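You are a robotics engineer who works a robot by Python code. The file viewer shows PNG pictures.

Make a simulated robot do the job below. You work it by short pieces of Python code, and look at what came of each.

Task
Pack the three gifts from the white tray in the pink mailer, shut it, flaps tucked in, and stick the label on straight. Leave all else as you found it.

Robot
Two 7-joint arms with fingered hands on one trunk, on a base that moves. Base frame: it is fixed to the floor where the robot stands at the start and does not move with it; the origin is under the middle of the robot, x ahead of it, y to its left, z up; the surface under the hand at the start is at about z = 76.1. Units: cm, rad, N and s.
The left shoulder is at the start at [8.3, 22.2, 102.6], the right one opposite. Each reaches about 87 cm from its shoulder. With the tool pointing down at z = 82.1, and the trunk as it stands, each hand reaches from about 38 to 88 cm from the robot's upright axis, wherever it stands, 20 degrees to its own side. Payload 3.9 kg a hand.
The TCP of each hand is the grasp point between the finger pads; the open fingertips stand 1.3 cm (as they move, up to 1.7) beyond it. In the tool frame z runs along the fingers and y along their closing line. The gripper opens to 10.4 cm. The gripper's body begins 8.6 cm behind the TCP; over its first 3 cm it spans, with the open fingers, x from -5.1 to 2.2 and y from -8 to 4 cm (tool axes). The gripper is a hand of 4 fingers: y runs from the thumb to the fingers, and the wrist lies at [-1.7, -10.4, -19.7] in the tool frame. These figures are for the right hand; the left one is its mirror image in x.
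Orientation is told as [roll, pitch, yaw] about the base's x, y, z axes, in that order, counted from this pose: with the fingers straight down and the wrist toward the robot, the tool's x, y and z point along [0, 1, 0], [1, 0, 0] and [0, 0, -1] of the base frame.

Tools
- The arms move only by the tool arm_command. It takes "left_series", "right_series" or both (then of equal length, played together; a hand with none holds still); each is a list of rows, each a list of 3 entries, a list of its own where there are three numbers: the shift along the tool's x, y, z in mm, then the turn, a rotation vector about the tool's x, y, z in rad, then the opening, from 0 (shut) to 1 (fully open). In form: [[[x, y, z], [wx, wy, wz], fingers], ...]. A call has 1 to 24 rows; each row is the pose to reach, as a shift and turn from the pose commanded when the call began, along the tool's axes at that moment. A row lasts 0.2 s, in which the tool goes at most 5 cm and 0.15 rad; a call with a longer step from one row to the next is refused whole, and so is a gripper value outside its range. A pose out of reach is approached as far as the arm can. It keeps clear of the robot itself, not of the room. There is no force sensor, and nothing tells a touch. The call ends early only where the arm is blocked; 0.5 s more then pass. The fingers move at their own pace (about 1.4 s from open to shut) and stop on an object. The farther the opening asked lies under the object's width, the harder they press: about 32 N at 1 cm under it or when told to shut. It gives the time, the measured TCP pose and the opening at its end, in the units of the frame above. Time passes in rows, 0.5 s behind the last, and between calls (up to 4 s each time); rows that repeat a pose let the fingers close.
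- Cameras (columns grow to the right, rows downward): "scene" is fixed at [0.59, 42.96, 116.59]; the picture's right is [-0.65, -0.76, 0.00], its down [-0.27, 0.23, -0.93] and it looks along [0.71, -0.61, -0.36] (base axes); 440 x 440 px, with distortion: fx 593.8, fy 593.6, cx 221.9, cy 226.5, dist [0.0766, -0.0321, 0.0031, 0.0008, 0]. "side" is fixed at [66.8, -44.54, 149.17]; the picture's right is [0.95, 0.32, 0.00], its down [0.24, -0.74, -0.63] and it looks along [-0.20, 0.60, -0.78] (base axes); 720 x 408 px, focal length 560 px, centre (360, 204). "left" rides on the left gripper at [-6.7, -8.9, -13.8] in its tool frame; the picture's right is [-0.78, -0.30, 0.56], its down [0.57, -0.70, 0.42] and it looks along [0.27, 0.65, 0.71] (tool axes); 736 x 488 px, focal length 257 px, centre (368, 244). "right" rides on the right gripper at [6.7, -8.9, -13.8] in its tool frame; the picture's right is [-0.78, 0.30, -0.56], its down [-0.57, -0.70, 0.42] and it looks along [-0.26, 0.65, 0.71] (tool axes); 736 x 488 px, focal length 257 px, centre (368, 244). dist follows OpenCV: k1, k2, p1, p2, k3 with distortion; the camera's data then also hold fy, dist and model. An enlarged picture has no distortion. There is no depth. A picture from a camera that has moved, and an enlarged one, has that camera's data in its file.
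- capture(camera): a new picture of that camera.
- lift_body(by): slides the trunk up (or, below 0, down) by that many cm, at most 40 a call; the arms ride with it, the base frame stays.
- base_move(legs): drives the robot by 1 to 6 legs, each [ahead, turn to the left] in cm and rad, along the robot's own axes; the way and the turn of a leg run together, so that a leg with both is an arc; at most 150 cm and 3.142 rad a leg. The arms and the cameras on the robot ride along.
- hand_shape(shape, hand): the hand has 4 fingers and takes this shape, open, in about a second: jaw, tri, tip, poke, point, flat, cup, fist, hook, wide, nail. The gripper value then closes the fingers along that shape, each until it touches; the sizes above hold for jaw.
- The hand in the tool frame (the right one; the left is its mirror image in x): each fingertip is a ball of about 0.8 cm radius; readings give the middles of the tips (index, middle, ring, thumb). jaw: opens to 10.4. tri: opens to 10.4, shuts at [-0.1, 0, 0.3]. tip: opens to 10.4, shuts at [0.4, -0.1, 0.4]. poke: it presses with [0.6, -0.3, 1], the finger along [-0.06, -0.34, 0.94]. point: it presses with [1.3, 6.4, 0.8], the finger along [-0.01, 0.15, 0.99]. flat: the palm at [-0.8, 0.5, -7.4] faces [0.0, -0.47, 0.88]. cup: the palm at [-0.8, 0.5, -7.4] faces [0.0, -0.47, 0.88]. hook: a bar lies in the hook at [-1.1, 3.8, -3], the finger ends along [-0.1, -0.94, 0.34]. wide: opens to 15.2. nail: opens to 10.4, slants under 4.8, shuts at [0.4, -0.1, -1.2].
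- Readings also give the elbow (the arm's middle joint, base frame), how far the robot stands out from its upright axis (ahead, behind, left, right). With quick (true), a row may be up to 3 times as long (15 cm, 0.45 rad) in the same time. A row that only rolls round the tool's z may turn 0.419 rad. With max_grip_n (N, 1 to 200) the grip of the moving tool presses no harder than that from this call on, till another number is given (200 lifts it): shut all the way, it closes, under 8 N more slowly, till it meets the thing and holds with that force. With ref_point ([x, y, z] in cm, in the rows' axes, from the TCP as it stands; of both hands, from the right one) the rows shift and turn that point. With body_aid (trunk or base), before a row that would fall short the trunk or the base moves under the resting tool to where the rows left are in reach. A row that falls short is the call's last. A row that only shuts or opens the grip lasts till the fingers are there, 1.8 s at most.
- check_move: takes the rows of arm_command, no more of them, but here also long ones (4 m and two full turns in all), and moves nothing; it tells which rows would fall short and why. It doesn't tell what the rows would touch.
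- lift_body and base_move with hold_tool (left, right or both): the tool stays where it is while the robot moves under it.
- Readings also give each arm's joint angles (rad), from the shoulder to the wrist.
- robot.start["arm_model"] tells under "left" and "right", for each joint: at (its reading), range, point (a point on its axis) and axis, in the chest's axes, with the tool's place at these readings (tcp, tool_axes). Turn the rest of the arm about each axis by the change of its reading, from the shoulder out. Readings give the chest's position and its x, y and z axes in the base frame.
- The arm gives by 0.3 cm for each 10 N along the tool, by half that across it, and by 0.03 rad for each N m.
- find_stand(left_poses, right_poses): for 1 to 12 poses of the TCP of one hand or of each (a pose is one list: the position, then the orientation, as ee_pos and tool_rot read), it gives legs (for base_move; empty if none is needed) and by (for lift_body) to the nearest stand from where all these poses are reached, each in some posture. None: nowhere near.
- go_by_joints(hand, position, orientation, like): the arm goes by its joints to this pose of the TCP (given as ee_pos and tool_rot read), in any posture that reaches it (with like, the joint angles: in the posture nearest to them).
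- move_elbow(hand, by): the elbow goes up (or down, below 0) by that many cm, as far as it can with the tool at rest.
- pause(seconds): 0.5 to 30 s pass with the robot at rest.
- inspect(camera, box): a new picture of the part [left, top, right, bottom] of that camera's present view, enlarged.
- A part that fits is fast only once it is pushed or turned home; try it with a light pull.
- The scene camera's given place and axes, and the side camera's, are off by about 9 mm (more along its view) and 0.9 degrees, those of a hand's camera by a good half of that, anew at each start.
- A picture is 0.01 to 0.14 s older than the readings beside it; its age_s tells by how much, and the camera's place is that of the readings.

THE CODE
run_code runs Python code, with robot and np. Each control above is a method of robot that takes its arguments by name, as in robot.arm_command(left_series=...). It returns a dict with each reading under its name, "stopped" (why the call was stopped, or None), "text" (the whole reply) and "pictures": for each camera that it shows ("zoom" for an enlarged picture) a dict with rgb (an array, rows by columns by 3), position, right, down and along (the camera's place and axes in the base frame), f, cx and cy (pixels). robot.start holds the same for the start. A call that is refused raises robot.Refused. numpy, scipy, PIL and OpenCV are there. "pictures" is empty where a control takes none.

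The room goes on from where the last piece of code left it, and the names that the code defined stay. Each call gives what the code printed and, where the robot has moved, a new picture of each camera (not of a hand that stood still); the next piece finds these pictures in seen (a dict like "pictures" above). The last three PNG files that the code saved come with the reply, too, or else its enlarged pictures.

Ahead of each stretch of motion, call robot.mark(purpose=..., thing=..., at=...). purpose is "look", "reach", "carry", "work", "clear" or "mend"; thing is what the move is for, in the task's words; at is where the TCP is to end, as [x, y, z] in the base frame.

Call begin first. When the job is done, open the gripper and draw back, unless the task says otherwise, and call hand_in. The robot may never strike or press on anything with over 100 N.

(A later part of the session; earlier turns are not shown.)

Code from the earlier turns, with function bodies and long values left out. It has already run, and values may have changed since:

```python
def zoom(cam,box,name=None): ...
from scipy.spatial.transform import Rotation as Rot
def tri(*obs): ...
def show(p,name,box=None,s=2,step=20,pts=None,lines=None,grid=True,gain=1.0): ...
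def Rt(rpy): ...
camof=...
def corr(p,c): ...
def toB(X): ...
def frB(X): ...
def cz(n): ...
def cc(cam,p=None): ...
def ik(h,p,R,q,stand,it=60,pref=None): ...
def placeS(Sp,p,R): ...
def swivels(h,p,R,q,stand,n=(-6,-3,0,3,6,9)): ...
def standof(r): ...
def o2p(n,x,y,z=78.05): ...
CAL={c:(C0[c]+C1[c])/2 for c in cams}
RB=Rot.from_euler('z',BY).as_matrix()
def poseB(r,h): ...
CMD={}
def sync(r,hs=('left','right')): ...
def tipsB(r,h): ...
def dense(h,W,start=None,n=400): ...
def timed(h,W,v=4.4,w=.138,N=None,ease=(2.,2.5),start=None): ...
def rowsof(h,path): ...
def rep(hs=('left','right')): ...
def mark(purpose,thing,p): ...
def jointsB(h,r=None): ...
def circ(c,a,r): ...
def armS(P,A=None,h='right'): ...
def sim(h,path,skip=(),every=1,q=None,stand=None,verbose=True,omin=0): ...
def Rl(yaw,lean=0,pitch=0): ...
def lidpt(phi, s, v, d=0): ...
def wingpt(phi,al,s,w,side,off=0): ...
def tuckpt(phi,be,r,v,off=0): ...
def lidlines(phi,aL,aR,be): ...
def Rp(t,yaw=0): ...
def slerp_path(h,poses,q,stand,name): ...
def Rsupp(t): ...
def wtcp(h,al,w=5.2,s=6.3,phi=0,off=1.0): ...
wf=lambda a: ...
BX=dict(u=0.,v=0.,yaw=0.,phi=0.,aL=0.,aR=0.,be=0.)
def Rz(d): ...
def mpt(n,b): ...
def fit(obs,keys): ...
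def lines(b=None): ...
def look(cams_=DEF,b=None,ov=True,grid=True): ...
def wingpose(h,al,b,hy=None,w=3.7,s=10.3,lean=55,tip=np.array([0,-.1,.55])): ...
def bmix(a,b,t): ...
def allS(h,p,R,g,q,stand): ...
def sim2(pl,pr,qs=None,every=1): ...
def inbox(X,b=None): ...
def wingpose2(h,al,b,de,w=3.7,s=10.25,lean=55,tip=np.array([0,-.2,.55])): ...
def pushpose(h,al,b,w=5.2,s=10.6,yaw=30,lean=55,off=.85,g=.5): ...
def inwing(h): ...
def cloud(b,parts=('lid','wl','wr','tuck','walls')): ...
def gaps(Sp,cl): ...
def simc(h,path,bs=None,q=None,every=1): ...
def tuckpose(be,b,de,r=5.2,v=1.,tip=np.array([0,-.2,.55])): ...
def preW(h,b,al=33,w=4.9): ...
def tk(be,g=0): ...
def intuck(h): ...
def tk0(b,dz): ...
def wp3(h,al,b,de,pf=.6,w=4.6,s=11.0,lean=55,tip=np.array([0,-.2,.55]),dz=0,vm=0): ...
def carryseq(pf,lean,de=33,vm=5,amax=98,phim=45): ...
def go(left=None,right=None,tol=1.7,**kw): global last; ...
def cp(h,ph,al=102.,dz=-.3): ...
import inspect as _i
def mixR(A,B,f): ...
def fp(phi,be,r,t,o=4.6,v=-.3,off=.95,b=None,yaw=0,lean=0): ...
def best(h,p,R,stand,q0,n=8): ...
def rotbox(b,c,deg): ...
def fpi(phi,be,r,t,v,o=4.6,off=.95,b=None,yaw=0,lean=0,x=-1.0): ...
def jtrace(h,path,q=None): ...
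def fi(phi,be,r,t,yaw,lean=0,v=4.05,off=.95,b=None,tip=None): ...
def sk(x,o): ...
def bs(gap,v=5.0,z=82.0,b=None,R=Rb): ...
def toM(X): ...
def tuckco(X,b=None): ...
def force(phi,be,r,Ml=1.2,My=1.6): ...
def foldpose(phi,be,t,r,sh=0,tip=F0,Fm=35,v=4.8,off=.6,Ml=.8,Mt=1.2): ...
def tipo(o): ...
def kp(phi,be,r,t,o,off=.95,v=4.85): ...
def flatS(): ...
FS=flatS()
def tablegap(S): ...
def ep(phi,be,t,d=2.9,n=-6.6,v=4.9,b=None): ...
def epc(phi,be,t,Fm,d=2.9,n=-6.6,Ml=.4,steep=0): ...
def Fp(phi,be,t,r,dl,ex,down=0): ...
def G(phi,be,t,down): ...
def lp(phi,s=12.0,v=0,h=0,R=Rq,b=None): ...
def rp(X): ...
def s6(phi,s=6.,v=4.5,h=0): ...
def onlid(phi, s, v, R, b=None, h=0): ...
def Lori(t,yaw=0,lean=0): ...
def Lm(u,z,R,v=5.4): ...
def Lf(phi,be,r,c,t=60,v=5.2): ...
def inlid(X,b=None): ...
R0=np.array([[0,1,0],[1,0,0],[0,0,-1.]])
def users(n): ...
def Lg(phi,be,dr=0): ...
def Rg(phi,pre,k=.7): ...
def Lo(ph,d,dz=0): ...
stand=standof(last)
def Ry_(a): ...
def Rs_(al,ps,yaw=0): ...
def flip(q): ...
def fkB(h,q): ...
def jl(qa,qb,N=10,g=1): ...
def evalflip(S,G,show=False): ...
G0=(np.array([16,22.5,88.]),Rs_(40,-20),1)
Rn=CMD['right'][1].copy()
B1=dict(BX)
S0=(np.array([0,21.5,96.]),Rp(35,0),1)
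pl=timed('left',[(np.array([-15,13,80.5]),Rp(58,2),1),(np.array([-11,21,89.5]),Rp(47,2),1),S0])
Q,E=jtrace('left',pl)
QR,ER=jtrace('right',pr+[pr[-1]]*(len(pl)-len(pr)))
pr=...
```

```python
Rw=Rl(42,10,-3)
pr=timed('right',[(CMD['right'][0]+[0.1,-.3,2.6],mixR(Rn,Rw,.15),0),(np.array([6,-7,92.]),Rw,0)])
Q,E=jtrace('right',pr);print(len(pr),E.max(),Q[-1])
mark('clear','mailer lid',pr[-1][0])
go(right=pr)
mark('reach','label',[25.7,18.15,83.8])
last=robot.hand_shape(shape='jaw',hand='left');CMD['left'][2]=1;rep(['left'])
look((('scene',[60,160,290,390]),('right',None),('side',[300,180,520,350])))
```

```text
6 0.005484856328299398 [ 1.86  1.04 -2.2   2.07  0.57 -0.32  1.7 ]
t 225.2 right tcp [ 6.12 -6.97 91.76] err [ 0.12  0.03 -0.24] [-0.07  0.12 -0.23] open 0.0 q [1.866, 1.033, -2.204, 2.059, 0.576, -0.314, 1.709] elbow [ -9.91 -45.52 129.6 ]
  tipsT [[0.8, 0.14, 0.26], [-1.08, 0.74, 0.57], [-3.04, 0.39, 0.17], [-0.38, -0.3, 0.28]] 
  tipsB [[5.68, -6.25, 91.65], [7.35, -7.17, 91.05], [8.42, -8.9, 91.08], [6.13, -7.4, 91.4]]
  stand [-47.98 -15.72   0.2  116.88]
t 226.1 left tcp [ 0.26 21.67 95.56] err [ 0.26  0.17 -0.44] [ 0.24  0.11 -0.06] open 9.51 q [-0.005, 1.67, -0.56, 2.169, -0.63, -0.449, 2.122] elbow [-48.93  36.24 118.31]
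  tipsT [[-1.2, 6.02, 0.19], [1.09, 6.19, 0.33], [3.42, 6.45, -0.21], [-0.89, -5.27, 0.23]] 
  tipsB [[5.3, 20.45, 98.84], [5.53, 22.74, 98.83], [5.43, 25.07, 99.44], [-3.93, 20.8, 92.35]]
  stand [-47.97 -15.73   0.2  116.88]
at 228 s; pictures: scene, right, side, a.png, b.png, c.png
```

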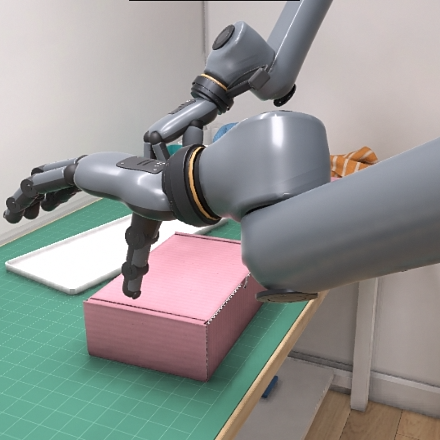

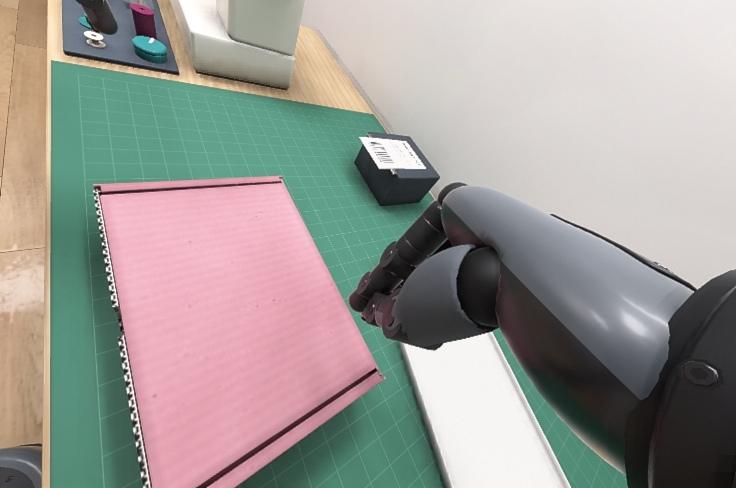

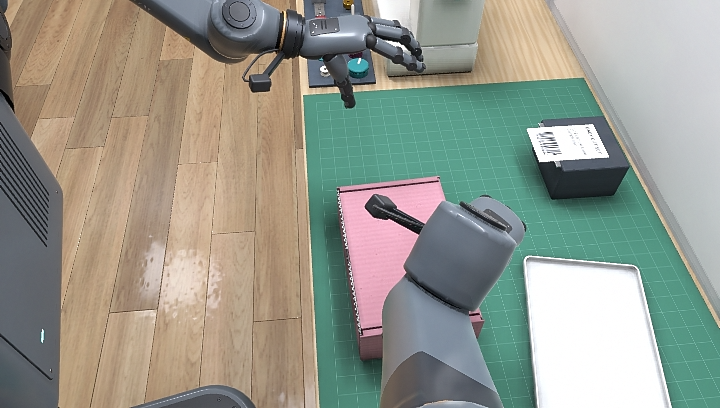

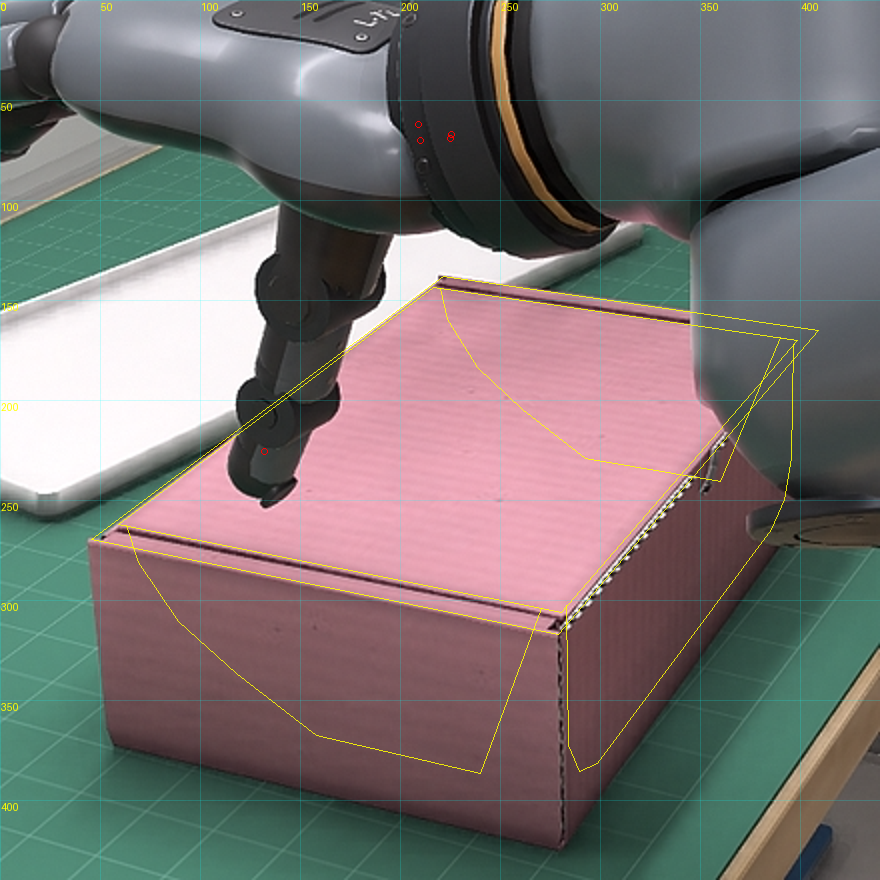

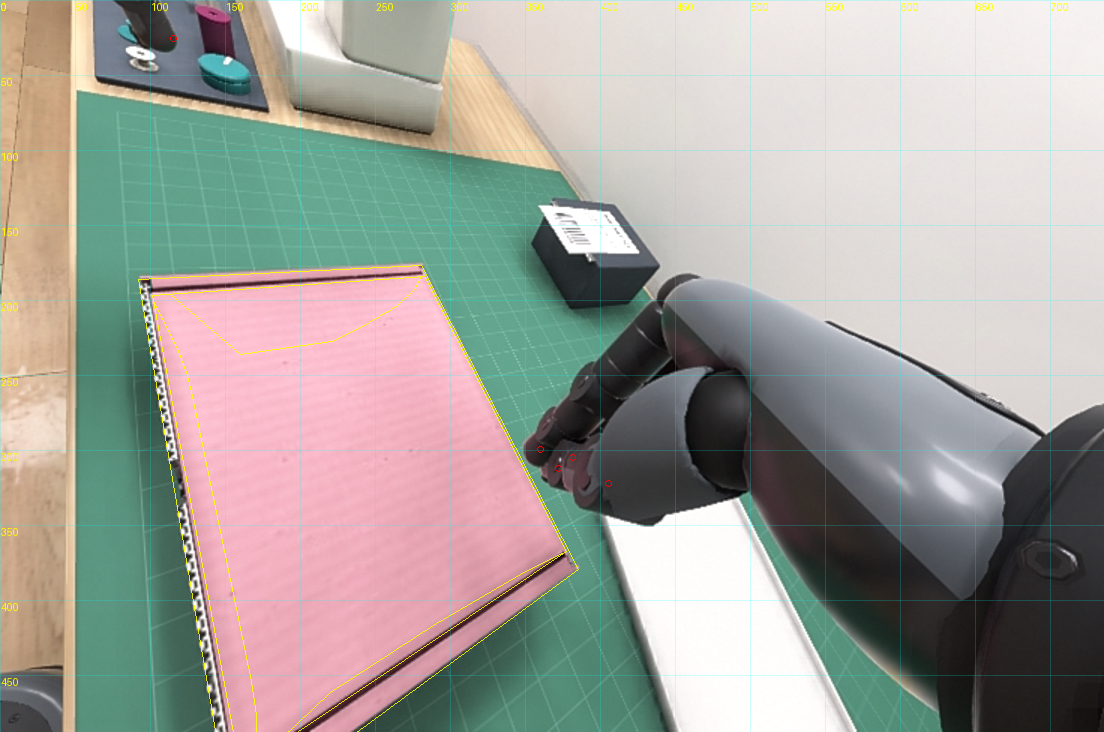

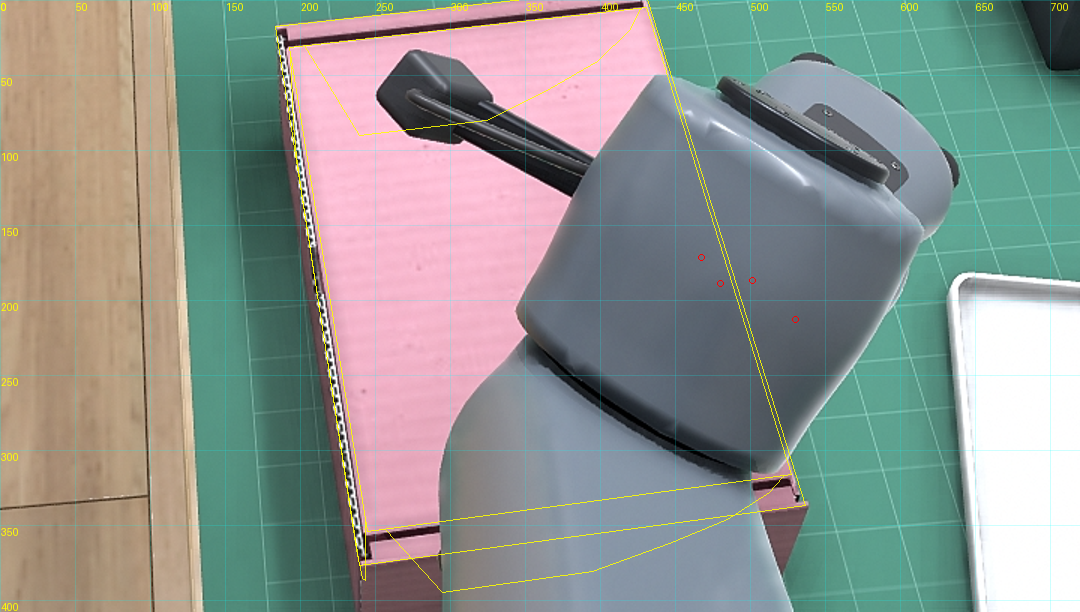

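```python
G0=(np.array([16.5,22,87.8]),Rs_(39,-21),1)
qa=np.array(last['left_joint angles']);qb,e,P=ik('left',G0[0],G0[1],np.array([.46,1.02,-.82,1.55,1.22,.28,.1]),stand,80);print(qb,e)
jl(qa,qb,6)
rpy=Rot.from_matrix(RB@G0[1]@R0.T).as_euler('xyz');print(np.abs(RB.T@Rt(rpy)-G0[1]).max())
mark('reach','label',G0[0])
try:
    r=robot.go_by_joints(hand='left',position=[float(a) for a in frB(G0[0])],orientation=[float(a) for a in rpy],like=[float(a) for a in qb])
    last=r;CMD['left']=list(G0);print(r['stopped'],r['text'][:400]);rep()
except robot.Refused as e: print('refused',e)
```

```text
[ 0.5   1.02 -0.88  1.52  1.19  0.33  0.15] 0.0006104665004721061
0.0 [ 0.  21.8 95.6] z [ 0.57  0.   -0.82] y [ 0.82 -0.    0.57] mailer 11.7 22.0 table 14.8 21.7 vmin 12.8
0.2 [ 1.8 24.2 92.5] z [ 0.48 -0.03 -0.88] y [ 0.88 -0.01  0.48] mailer 12.3 20.7 table 12.3 19.7 vmin 15.8
0.3 [ 3.8 24.8 90.1] z [ 0.43 -0.12 -0.89] y [ 0.9  -0.05  0.44] mailer 12.2 19.1 table 10.2 17.6 vmin 18.3
0.5 [ 6.2 24.3 88.6] z [ 0.44 -0.23 -0.87] y [ 0.88 -0.09  0.47] mailer 11.4 17.3 table 8.5 15.5 vmin 19.9
0.7 [ 9.3 23.3 88. ] z [ 0.51 -0.33 -0.8 ] y [ 0.82 -0.1   0.56] mailer 10.1 15.2 table 7.3 13.8 vmin 20.6
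0.8 [12.8 22.4 87.9] z [ 0.61 -0.38 -0.7 ] y [ 0.73 -0.07  0.68] mailer 8.9 12.9 table 6.6 12.2 vmin 19.9
1.0 [16.5 22.  87.8] z [ 0.73 -0.36 -0.59] y [0.63 0.   0.78] mailer 8.8 10.4 table 5.9 10.3 vmin 18.8
1.1102230246251565e-16
None t: 231.4
left_ee_pos: [63.86, 25.78, 87.82]
left_tool_rot: [-0.366, -0.887, 0.432]
left_opening: 9.75
left_shape: jaw
left_fingertips: [[-1.15, 5.85, 0.29], [1.07, 6.06, 0.37], [3.47, 6.05, 0.1], [0.06, -5.99, 0.08]]
left_joint angles: [0.464, 0.997, -0.824, 1.52, 1.14, 0.305, 0.168]
left_elbow: [11.36, 12.17, 102.9]
right_ee_pos: [66.45, -4.89, 91.73]
right_tool_rot: [0.174, -0.05, 1.159]
right_o
t 231.4 left tcp [16.55 22.   87.82] err [ 0.05 -0.    0.02] [0.02 0.18 0.14] open 9.75 q [0.464, 0.997, -0.824, 1.52, 1.14, 0.305, 0.168] elbow [-36.85  31.51 102.9 ]
  tipsT [[-1.15, 5.85, 0.29], [1.07, 6.06, 0.37], [3.47, 6.05, 0.1], [0.06, -5.99, 0.08]] 
  tipsB [[20.14, 20.83, 92.44], [20.94, 22.88, 92.06], [21.4, 25.21, 91.67], [12.84, 22.02, 83.12]]
t 231.4 right tcp [ 6.12 -6.96 91.73] err [ 0.12  0.04 -0.27] [-0.11  0.08 -0.23] open 0.0 q [1.871, 1.031, -2.206, 2.061, 0.578, -0.314, 1.709] elbow [ -9.82 -45.41 129.77]
  tipsT [[0.64, 0.03, 0.2], [-1.1, 0.76, 0.55], [-3.04, 0.39, 0.17], [-0.39, 0.15, 0.1]] 
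  tipsB [[5.7, -6.44, 91.65], [7.37, -7.17, 91.04], [8.41, -8.89, 91.06], [6.48, -7.13, 91.57]]
  stand [-48.08 -15.55   0.2  116.84]
at 231 s; pictures: scene, left, side
```

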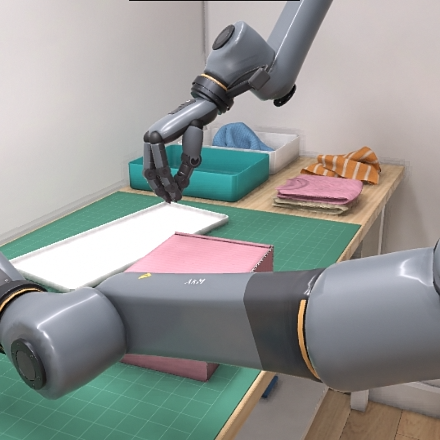

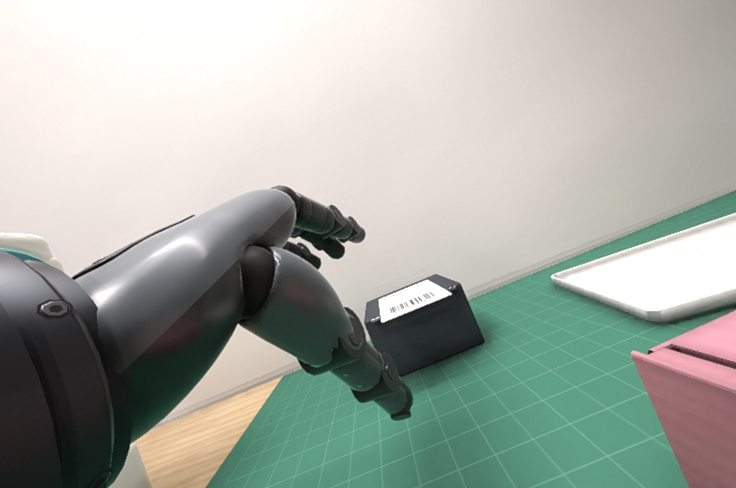

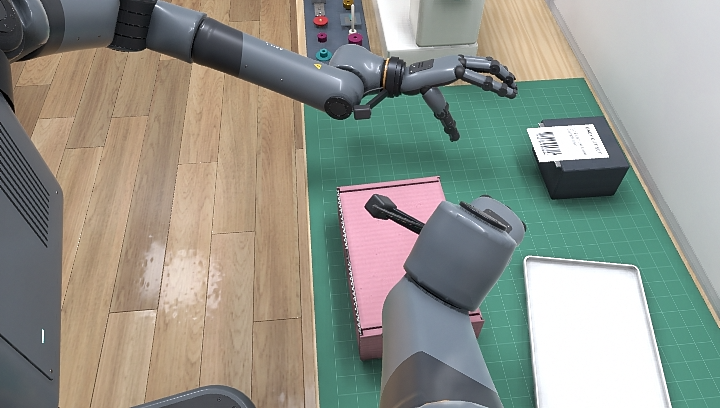

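```python
for c,bb,n,f in(('left',[350,255,500,355],'ld6','a'),('right',[335,115,455,210],'rd6','b'),('side',[500,100,640,205],'sd6','c')):
    zoom(c,bb,n);show(cz(n),f+'.png',s=1.5,step=50,grid=True)
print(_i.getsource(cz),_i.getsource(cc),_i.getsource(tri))
```

```text
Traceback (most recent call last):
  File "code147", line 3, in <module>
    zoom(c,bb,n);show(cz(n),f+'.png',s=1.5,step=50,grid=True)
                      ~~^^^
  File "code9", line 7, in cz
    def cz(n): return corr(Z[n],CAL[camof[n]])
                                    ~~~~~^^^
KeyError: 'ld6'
at 233 s; pictures: 386_zoom.png
```

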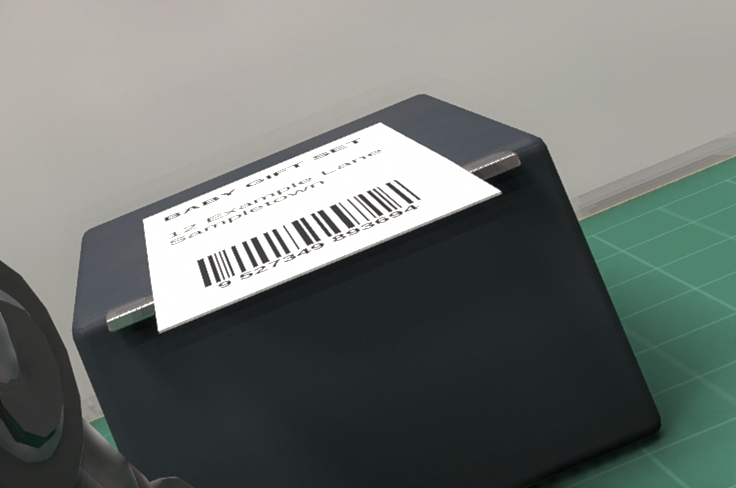

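```python
camof['ld6']='left'
for c,bb,n,f in(('right',[335,115,455,210],'rd6','b'),('side',[500,100,640,205],'sd6','c')):
    zoom(c,bb,n);camof[n]=c;show(cz(n),f+'.png',s=1.5,step=50,grid=True)
show(cz('ld6'),'a.png',s=1.5,step=50,grid=True)
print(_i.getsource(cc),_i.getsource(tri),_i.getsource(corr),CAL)
```

```text
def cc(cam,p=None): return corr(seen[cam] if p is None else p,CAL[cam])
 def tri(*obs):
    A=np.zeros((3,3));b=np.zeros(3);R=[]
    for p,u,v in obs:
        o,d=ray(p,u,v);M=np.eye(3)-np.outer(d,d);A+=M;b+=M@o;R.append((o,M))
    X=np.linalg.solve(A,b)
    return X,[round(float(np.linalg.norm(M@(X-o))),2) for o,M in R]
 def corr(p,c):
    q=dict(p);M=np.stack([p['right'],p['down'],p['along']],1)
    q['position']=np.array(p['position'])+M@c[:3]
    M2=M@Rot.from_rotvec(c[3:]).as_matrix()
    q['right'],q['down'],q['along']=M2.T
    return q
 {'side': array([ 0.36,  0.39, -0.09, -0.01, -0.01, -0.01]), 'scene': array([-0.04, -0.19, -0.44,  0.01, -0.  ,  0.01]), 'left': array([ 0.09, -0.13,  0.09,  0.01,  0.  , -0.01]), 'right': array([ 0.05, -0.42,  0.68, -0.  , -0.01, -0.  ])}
at 236 s; pictures: b.png, c.png, a.png
```

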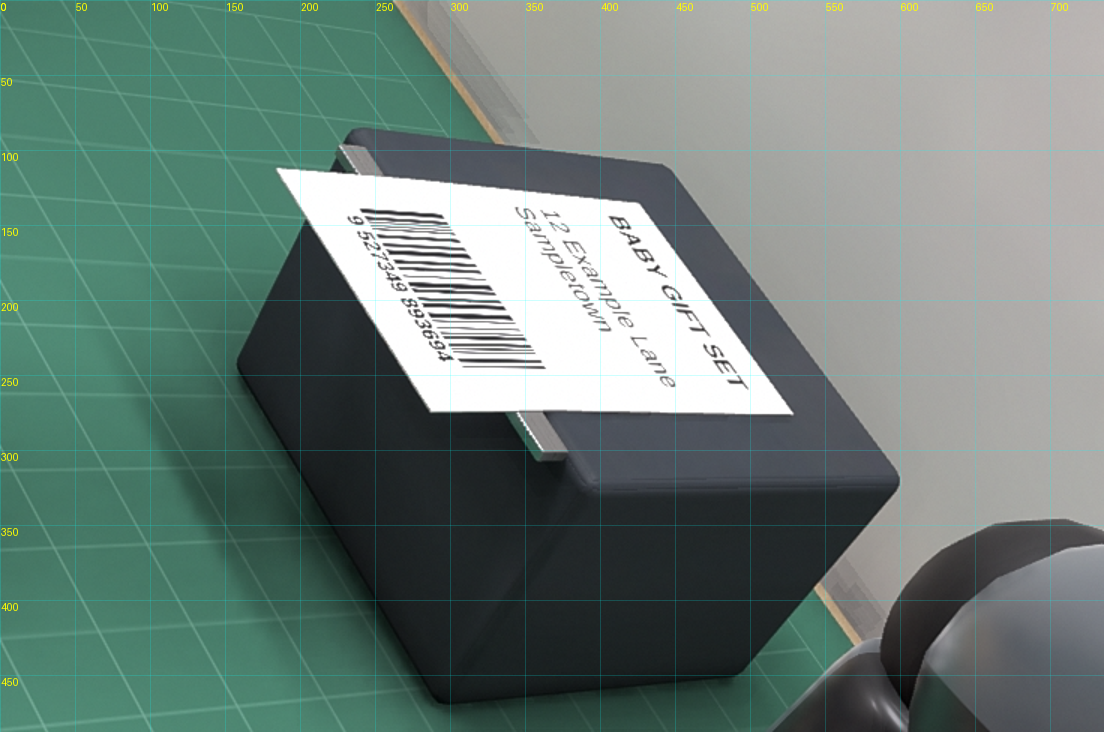

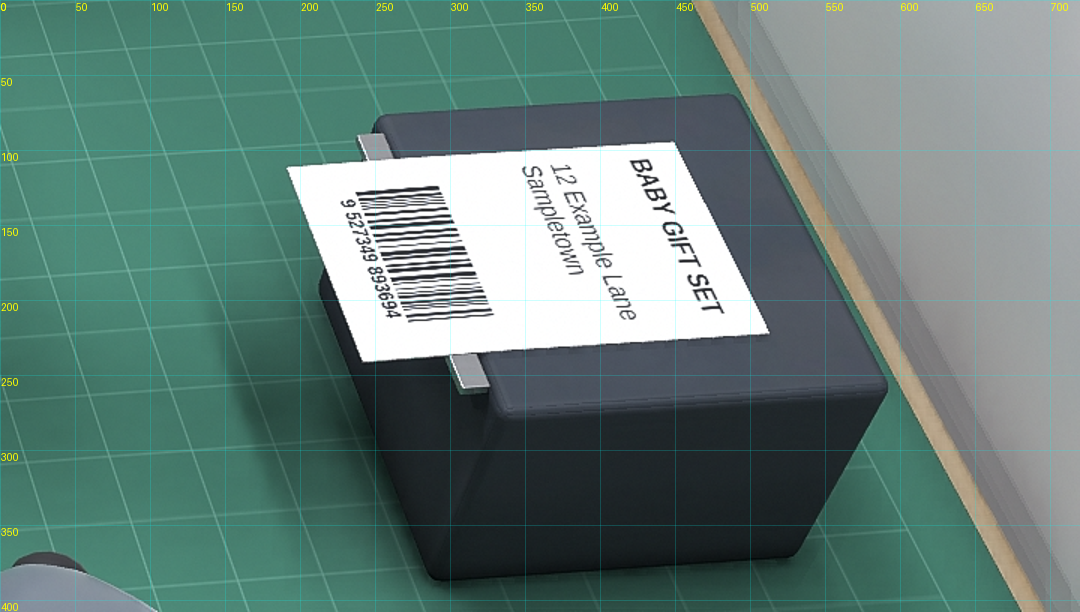

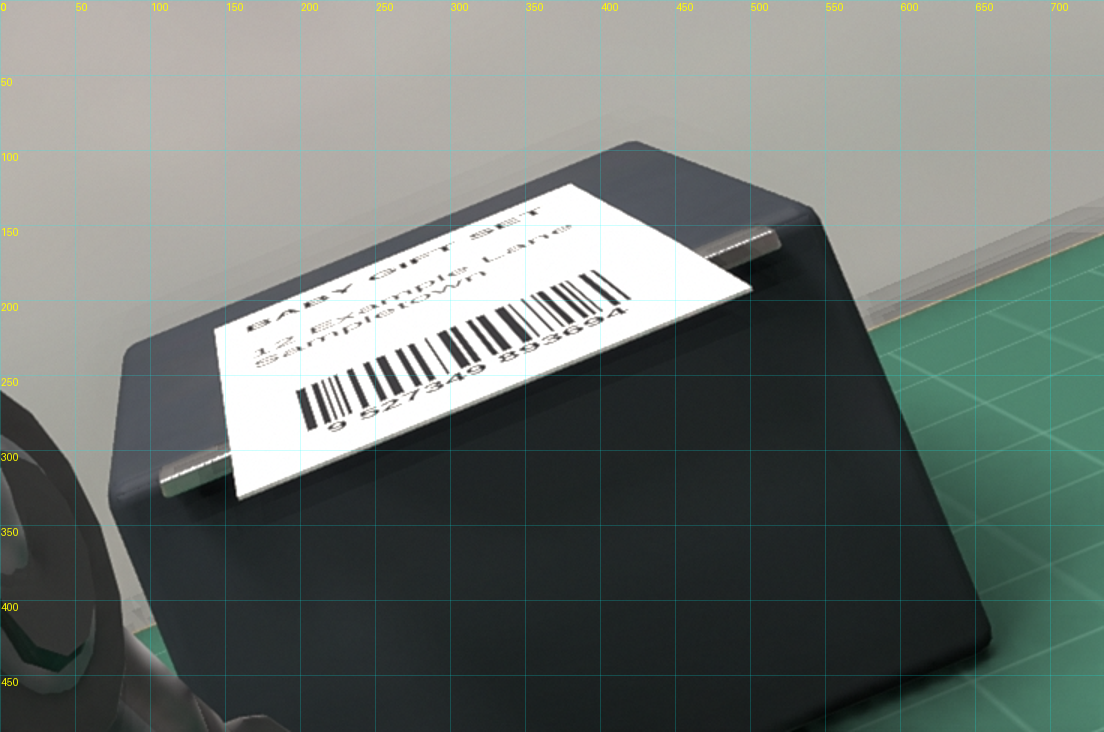

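```python
pl_,pr_,ps_=cz('ld6'),cz('rd6'),cz('sd6')
pts=dict(NL=((159,331),(184,112),(191,111.5)),NR=((501,191.5),(287.5,274),(241.5,241)),FL=((143,219),(425.5,135),(449.5,94.5)),FR=((380.5,122),(528.5,276),(512.5,222)),barL=((106.5,320),(225,97.5),(238.5,90.5)),barR=((515,153),(359,301.5),(308,258.5)))
LP={}
for k,(a,b,c) in pts.items():
    X,res=tri((pl_,*a),(pr_,*b),(ps_,*c));X2,_=tri((pl_,*a),(ps_,*c));X3,_=tri((pl_,*a),(pr_,*b));LP[k]=toB(X);print(k,toB(X),res,toB(X2),toB(X3))
print(np.linalg.norm(LP['NL']-LP['NR']),np.linalg.norm(LP['NL']-LP['FL']),np.linalg.norm(LP['NR']-LP['FR']))
d=LP['FL']+LP['FR']-LP['NL']-LP['NR'];print(np.degrees(np.arctan2(d[1],d[0])));d=LP['NL']+LP['FL']-LP['NR']-LP['FR'];print(np.degrees(np.arctan2(-d[0],d[1])))
look((('side',[400,50,620,200]),('left',[250,170,520,430])),ov=False)
```

```text
NL [24.87 21.96 83.57] [0.04, 0.04, 0.08] [24.86 21.95 83.55] [24.91 21.99 83.58]
NR [24.79 14.36 83.54] [0.07, 0.02, 0.1] [24.79 14.36 83.52] [24.82 14.4  83.56]
FL [36.26 21.77 83.68] [0.06, 0.03, 0.09] [36.27 21.76 83.66] [36.27 21.8  83.7 ]
FR [36.14 14.16 83.66] [0.09, 0.01, 0.09] [36.14 14.16 83.66] [36.16 14.2  83.69]
barL [27.3  23.07 83.54] [0.08, 0.01, 0.09] [27.31 23.07 83.54] [27.32 23.11 83.56]
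barR [27.17 13.17 83.52] [0.11, 0.05, 0.1] [27.2  13.15 83.53] [27.13 13.21 83.57]
7.595231948289666 11.388420581240679 11.348373239537189
-0.9729266509653689
-0.7601778960128729
at 239 s; pictures: a.png, b.png
```

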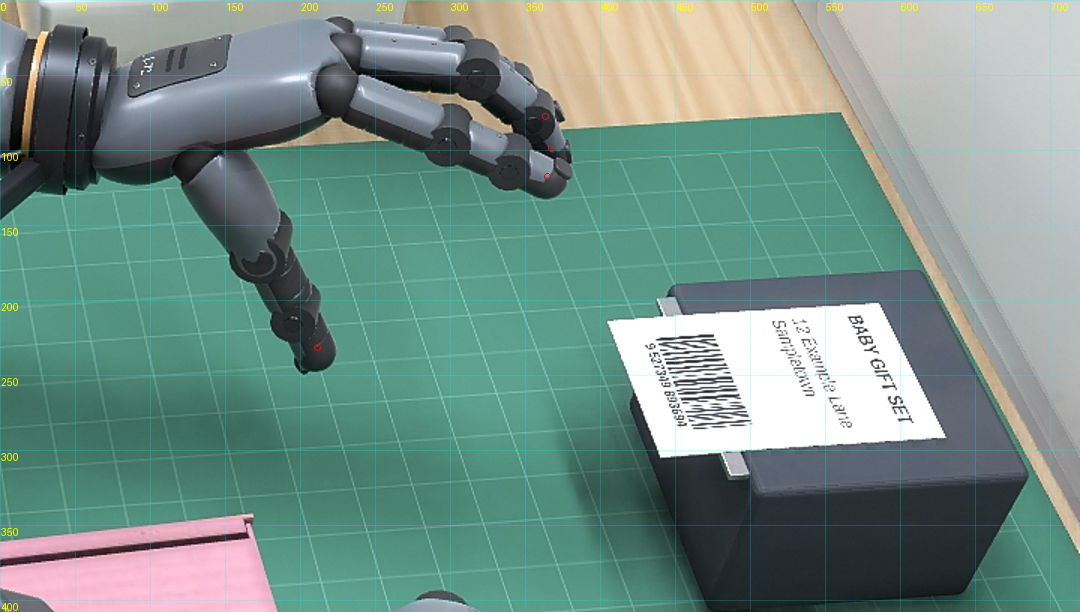

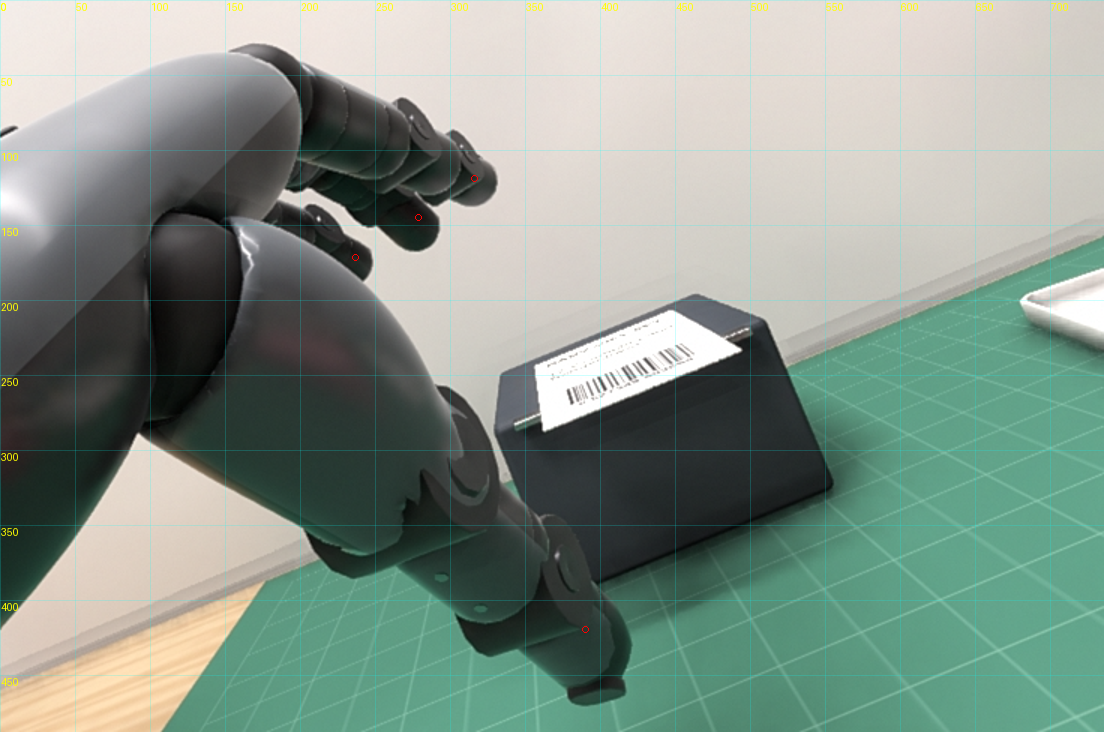

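```python
AL,PS=30.5,-21;RLb=Rs_(AL,PS,-.85);PP=np.array([26.05,18.2,84.35])
pl=timed('left',[(np.array([20.3,19.7,85.7]),Rs_(34,-21,-.6),.62),(np.array([23.3,18.55,84.55]),RLb,.38)],ease=(1.5,3))
Q,E=jtrace('left',pl+[(PP,RLb,.38)])
clC=cloud(BX)
for c,q,e in zip(pl+[(PP,RLb,.38)],Q,E):
    _,_,P,Sa,Sh=allS('left',*c,q,stand);print(c[0],'%.2f %.1f'%(c[2],e),q,min(gaps(Sh,clC).values()),min(gaps(Sa,clC).values()),round(tablegap(Sh),1),round(tablegap(Sa),1))
t=robot.check_move(left_series=rowsof('left',pl+[(PP,RLb,.38)]))['text'];print(t)
if t.startswith('every'):
    mark('reach','label',PP);go(left=pl)
    look((('side',[440,70,620,190]),('left',[270,200,500,370]),('right',[270,80,450,220])),ov=False)
```

```text
[16.87 21.71 87.55] 0.96 0.0 [ 0.48  0.98 -0.84  1.5   1.13  0.32  0.17] 8.4 9.9 5.8 9.9
[18.08 20.89 86.81] 0.83 0.0 [ 0.52  0.93 -0.89  1.43  1.1   0.38  0.19] 7.0 8.5 5.5 8.6
[19.41 20.14 86.12] 0.70 0.0 [ 0.57  0.88 -0.94  1.34  1.08  0.44  0.21] 5.6 7.2 5.3 7.2
[20.85 19.45 85.46] 0.57 0.0 [ 0.62  0.82 -1.    1.23  1.05  0.51  0.24] 4.4 6.1 5.1 5.7
[22.17 18.93 84.94] 0.47 0.0 [ 0.67  0.75 -1.05  1.12  1.03  0.57  0.27] 3.5 5.3 4.1 4.4
[23.01 18.64 84.65] 0.40 0.0 [ 0.7   0.71 -1.08  1.04  1.02  0.61  0.3 ] 3.1 4.9 3.5 3.6
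[23.3  18.55 84.55] 0.38 0.0 [ 0.71  0.7  -1.09  1.01  1.01  0.63  0.31] 2.9 4.8 3.3 3.3
[26.05 18.2  84.35] 0.38 0.0 [ 0.82  0.57 -1.19  0.76  0.99  0.7   0.42] 2.4 4.4 3.1 2.4
every row is in reach
left fingertips at the last pose, as now bent (base frame): [[77.2, 26.3, 89.5], [77.1, 28.6, 89.1], [76.5, 30.9, 88.9], [71.4, 25.1, 79.1]]
t 242.7 left tcp [23.31 18.56 84.58] err [0.01 0.01 0.03] [ 0.01 -0.2  -0.1 ] open 3.99 q [0.71, 0.689, -1.086, 0.995, 0.993, 0.637, 0.323] elbow [-28.44  25.18 100.8 ]
  tipsT [[-0.91, 2.72, 0.39], [1.0, 2.8, 0.35], [3.23, 2.78, 0.01], [-0.03, -2.85, 0.36]] 
  tipsB [[24.7, 17.55, 86.91], [25.33, 19.33, 86.65], [25.77, 21.53, 86.39], [22.15, 18.42, 81.96]]
  stand [-48.07 -15.54   0.2  116.84]
at 244 s; pictures: scene, left, side, a.png, b.png, c.png
```

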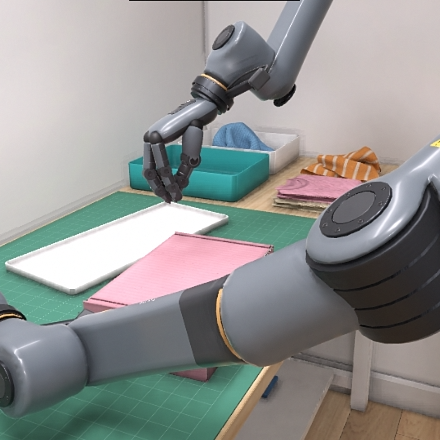

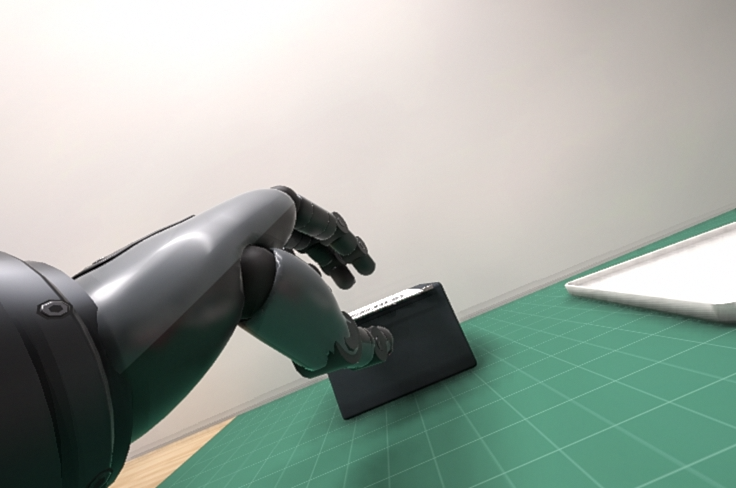

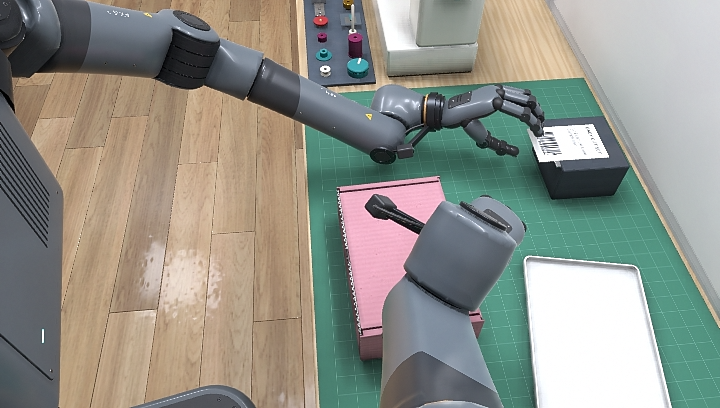

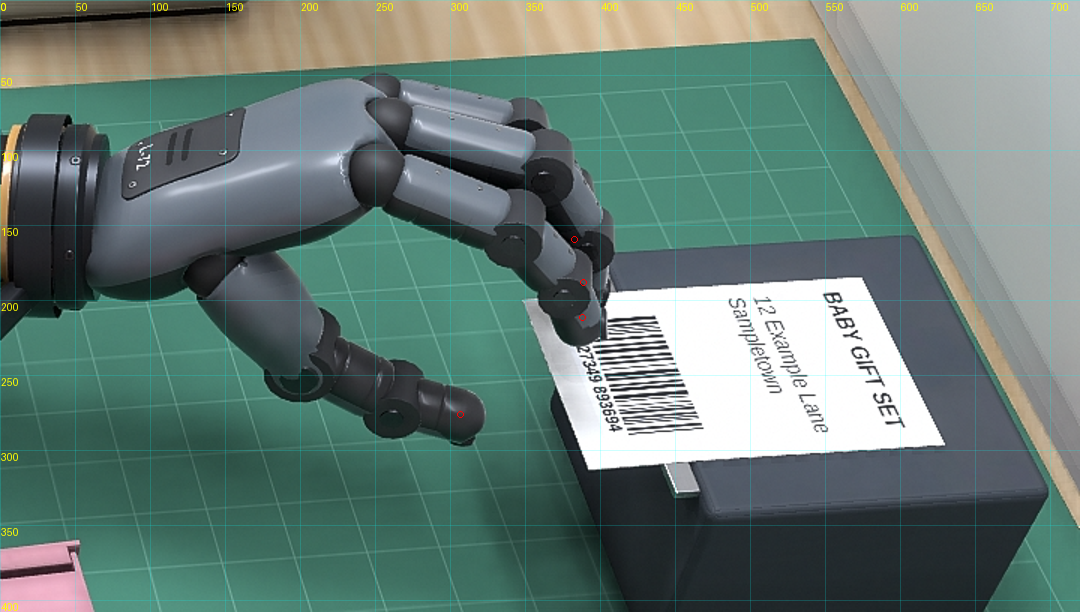

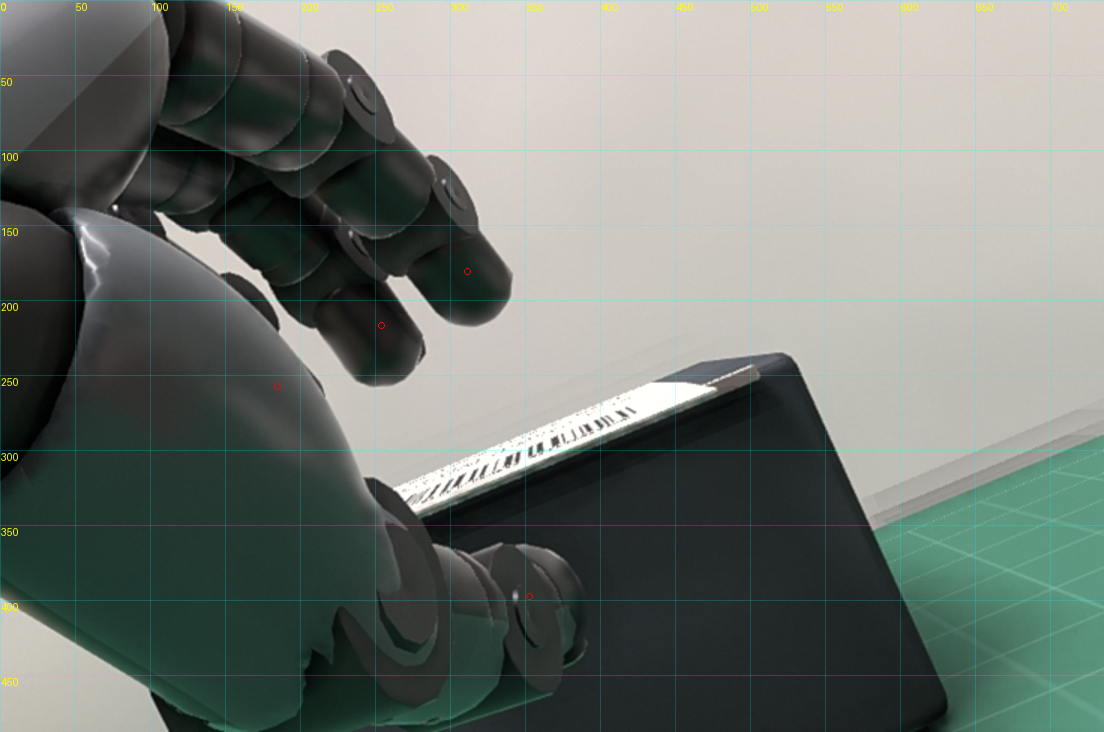

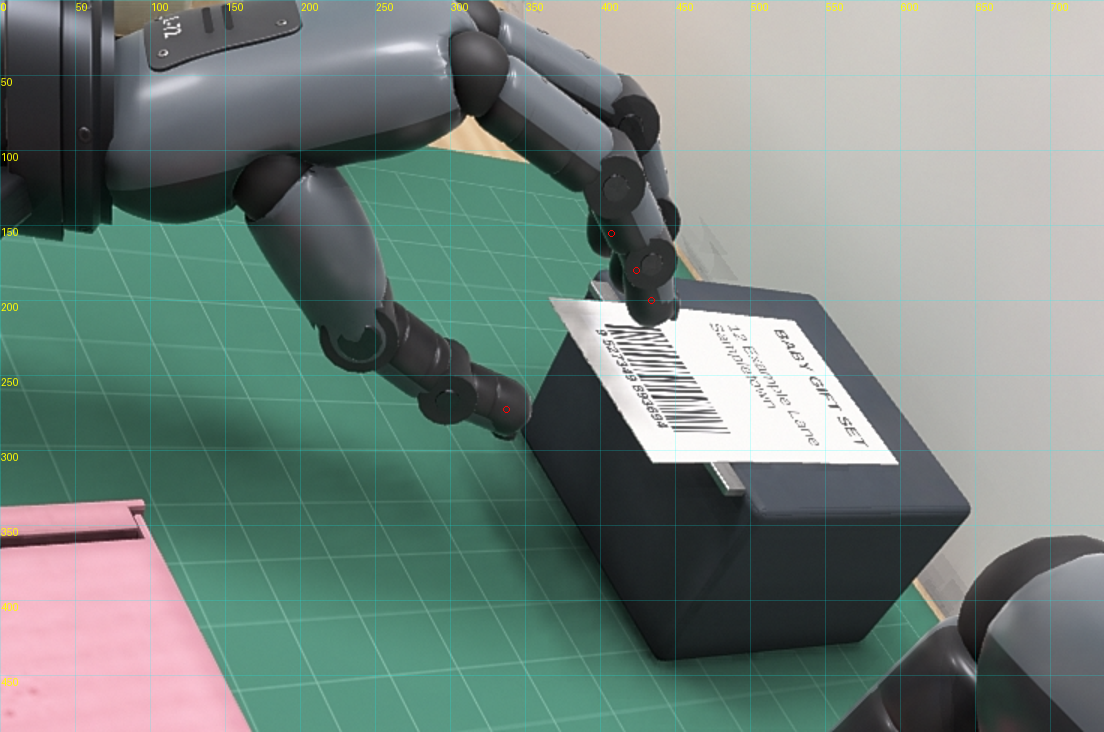

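```python
PP=np.array([26.05,18.2,84.3])
p0=CMD['left'][0]
pl=[(p0+(PP-p0)*f,RLb,g) for f,g in((.25,.38),(.62,.36),(.9,.33),(1,.3))]+[(PP,RLb,0),(PP,RLb,0)]
mark('reach','label',PP);go(left=pl,max_grip_n=10)
look((('side',[470,80,630,190]),('left',[300,230,470,350]),('right',[310,100,450,210])),ov=False)
```

```text
t 247.6 left tcp [26.08 18.26 84.48] err [0.03 0.06 0.18] [ 0.24 -0.49 -0.04] open 0.0 q [0.817, 0.564, -1.178, 0.738, 0.972, 0.712, 0.431] elbow [-24.89  21.98 101.02]
  tipsT [[-0.71, 0.35, 0.48], [1.1, 0.7, 0.23], [3.06, 0.58, 0.07], [0.02, -0.83, 0.19]] 
  tipsB [[26.41, 17.42, 84.68], [26.97, 19.19, 84.79], [27.42, 21.07, 84.41], [25.82, 18.22, 83.67]]
  stand [-48.11 -15.56   0.2  116.84]
at 249 s; pictures: scene, left, side, a.png, b.png, c.png
```

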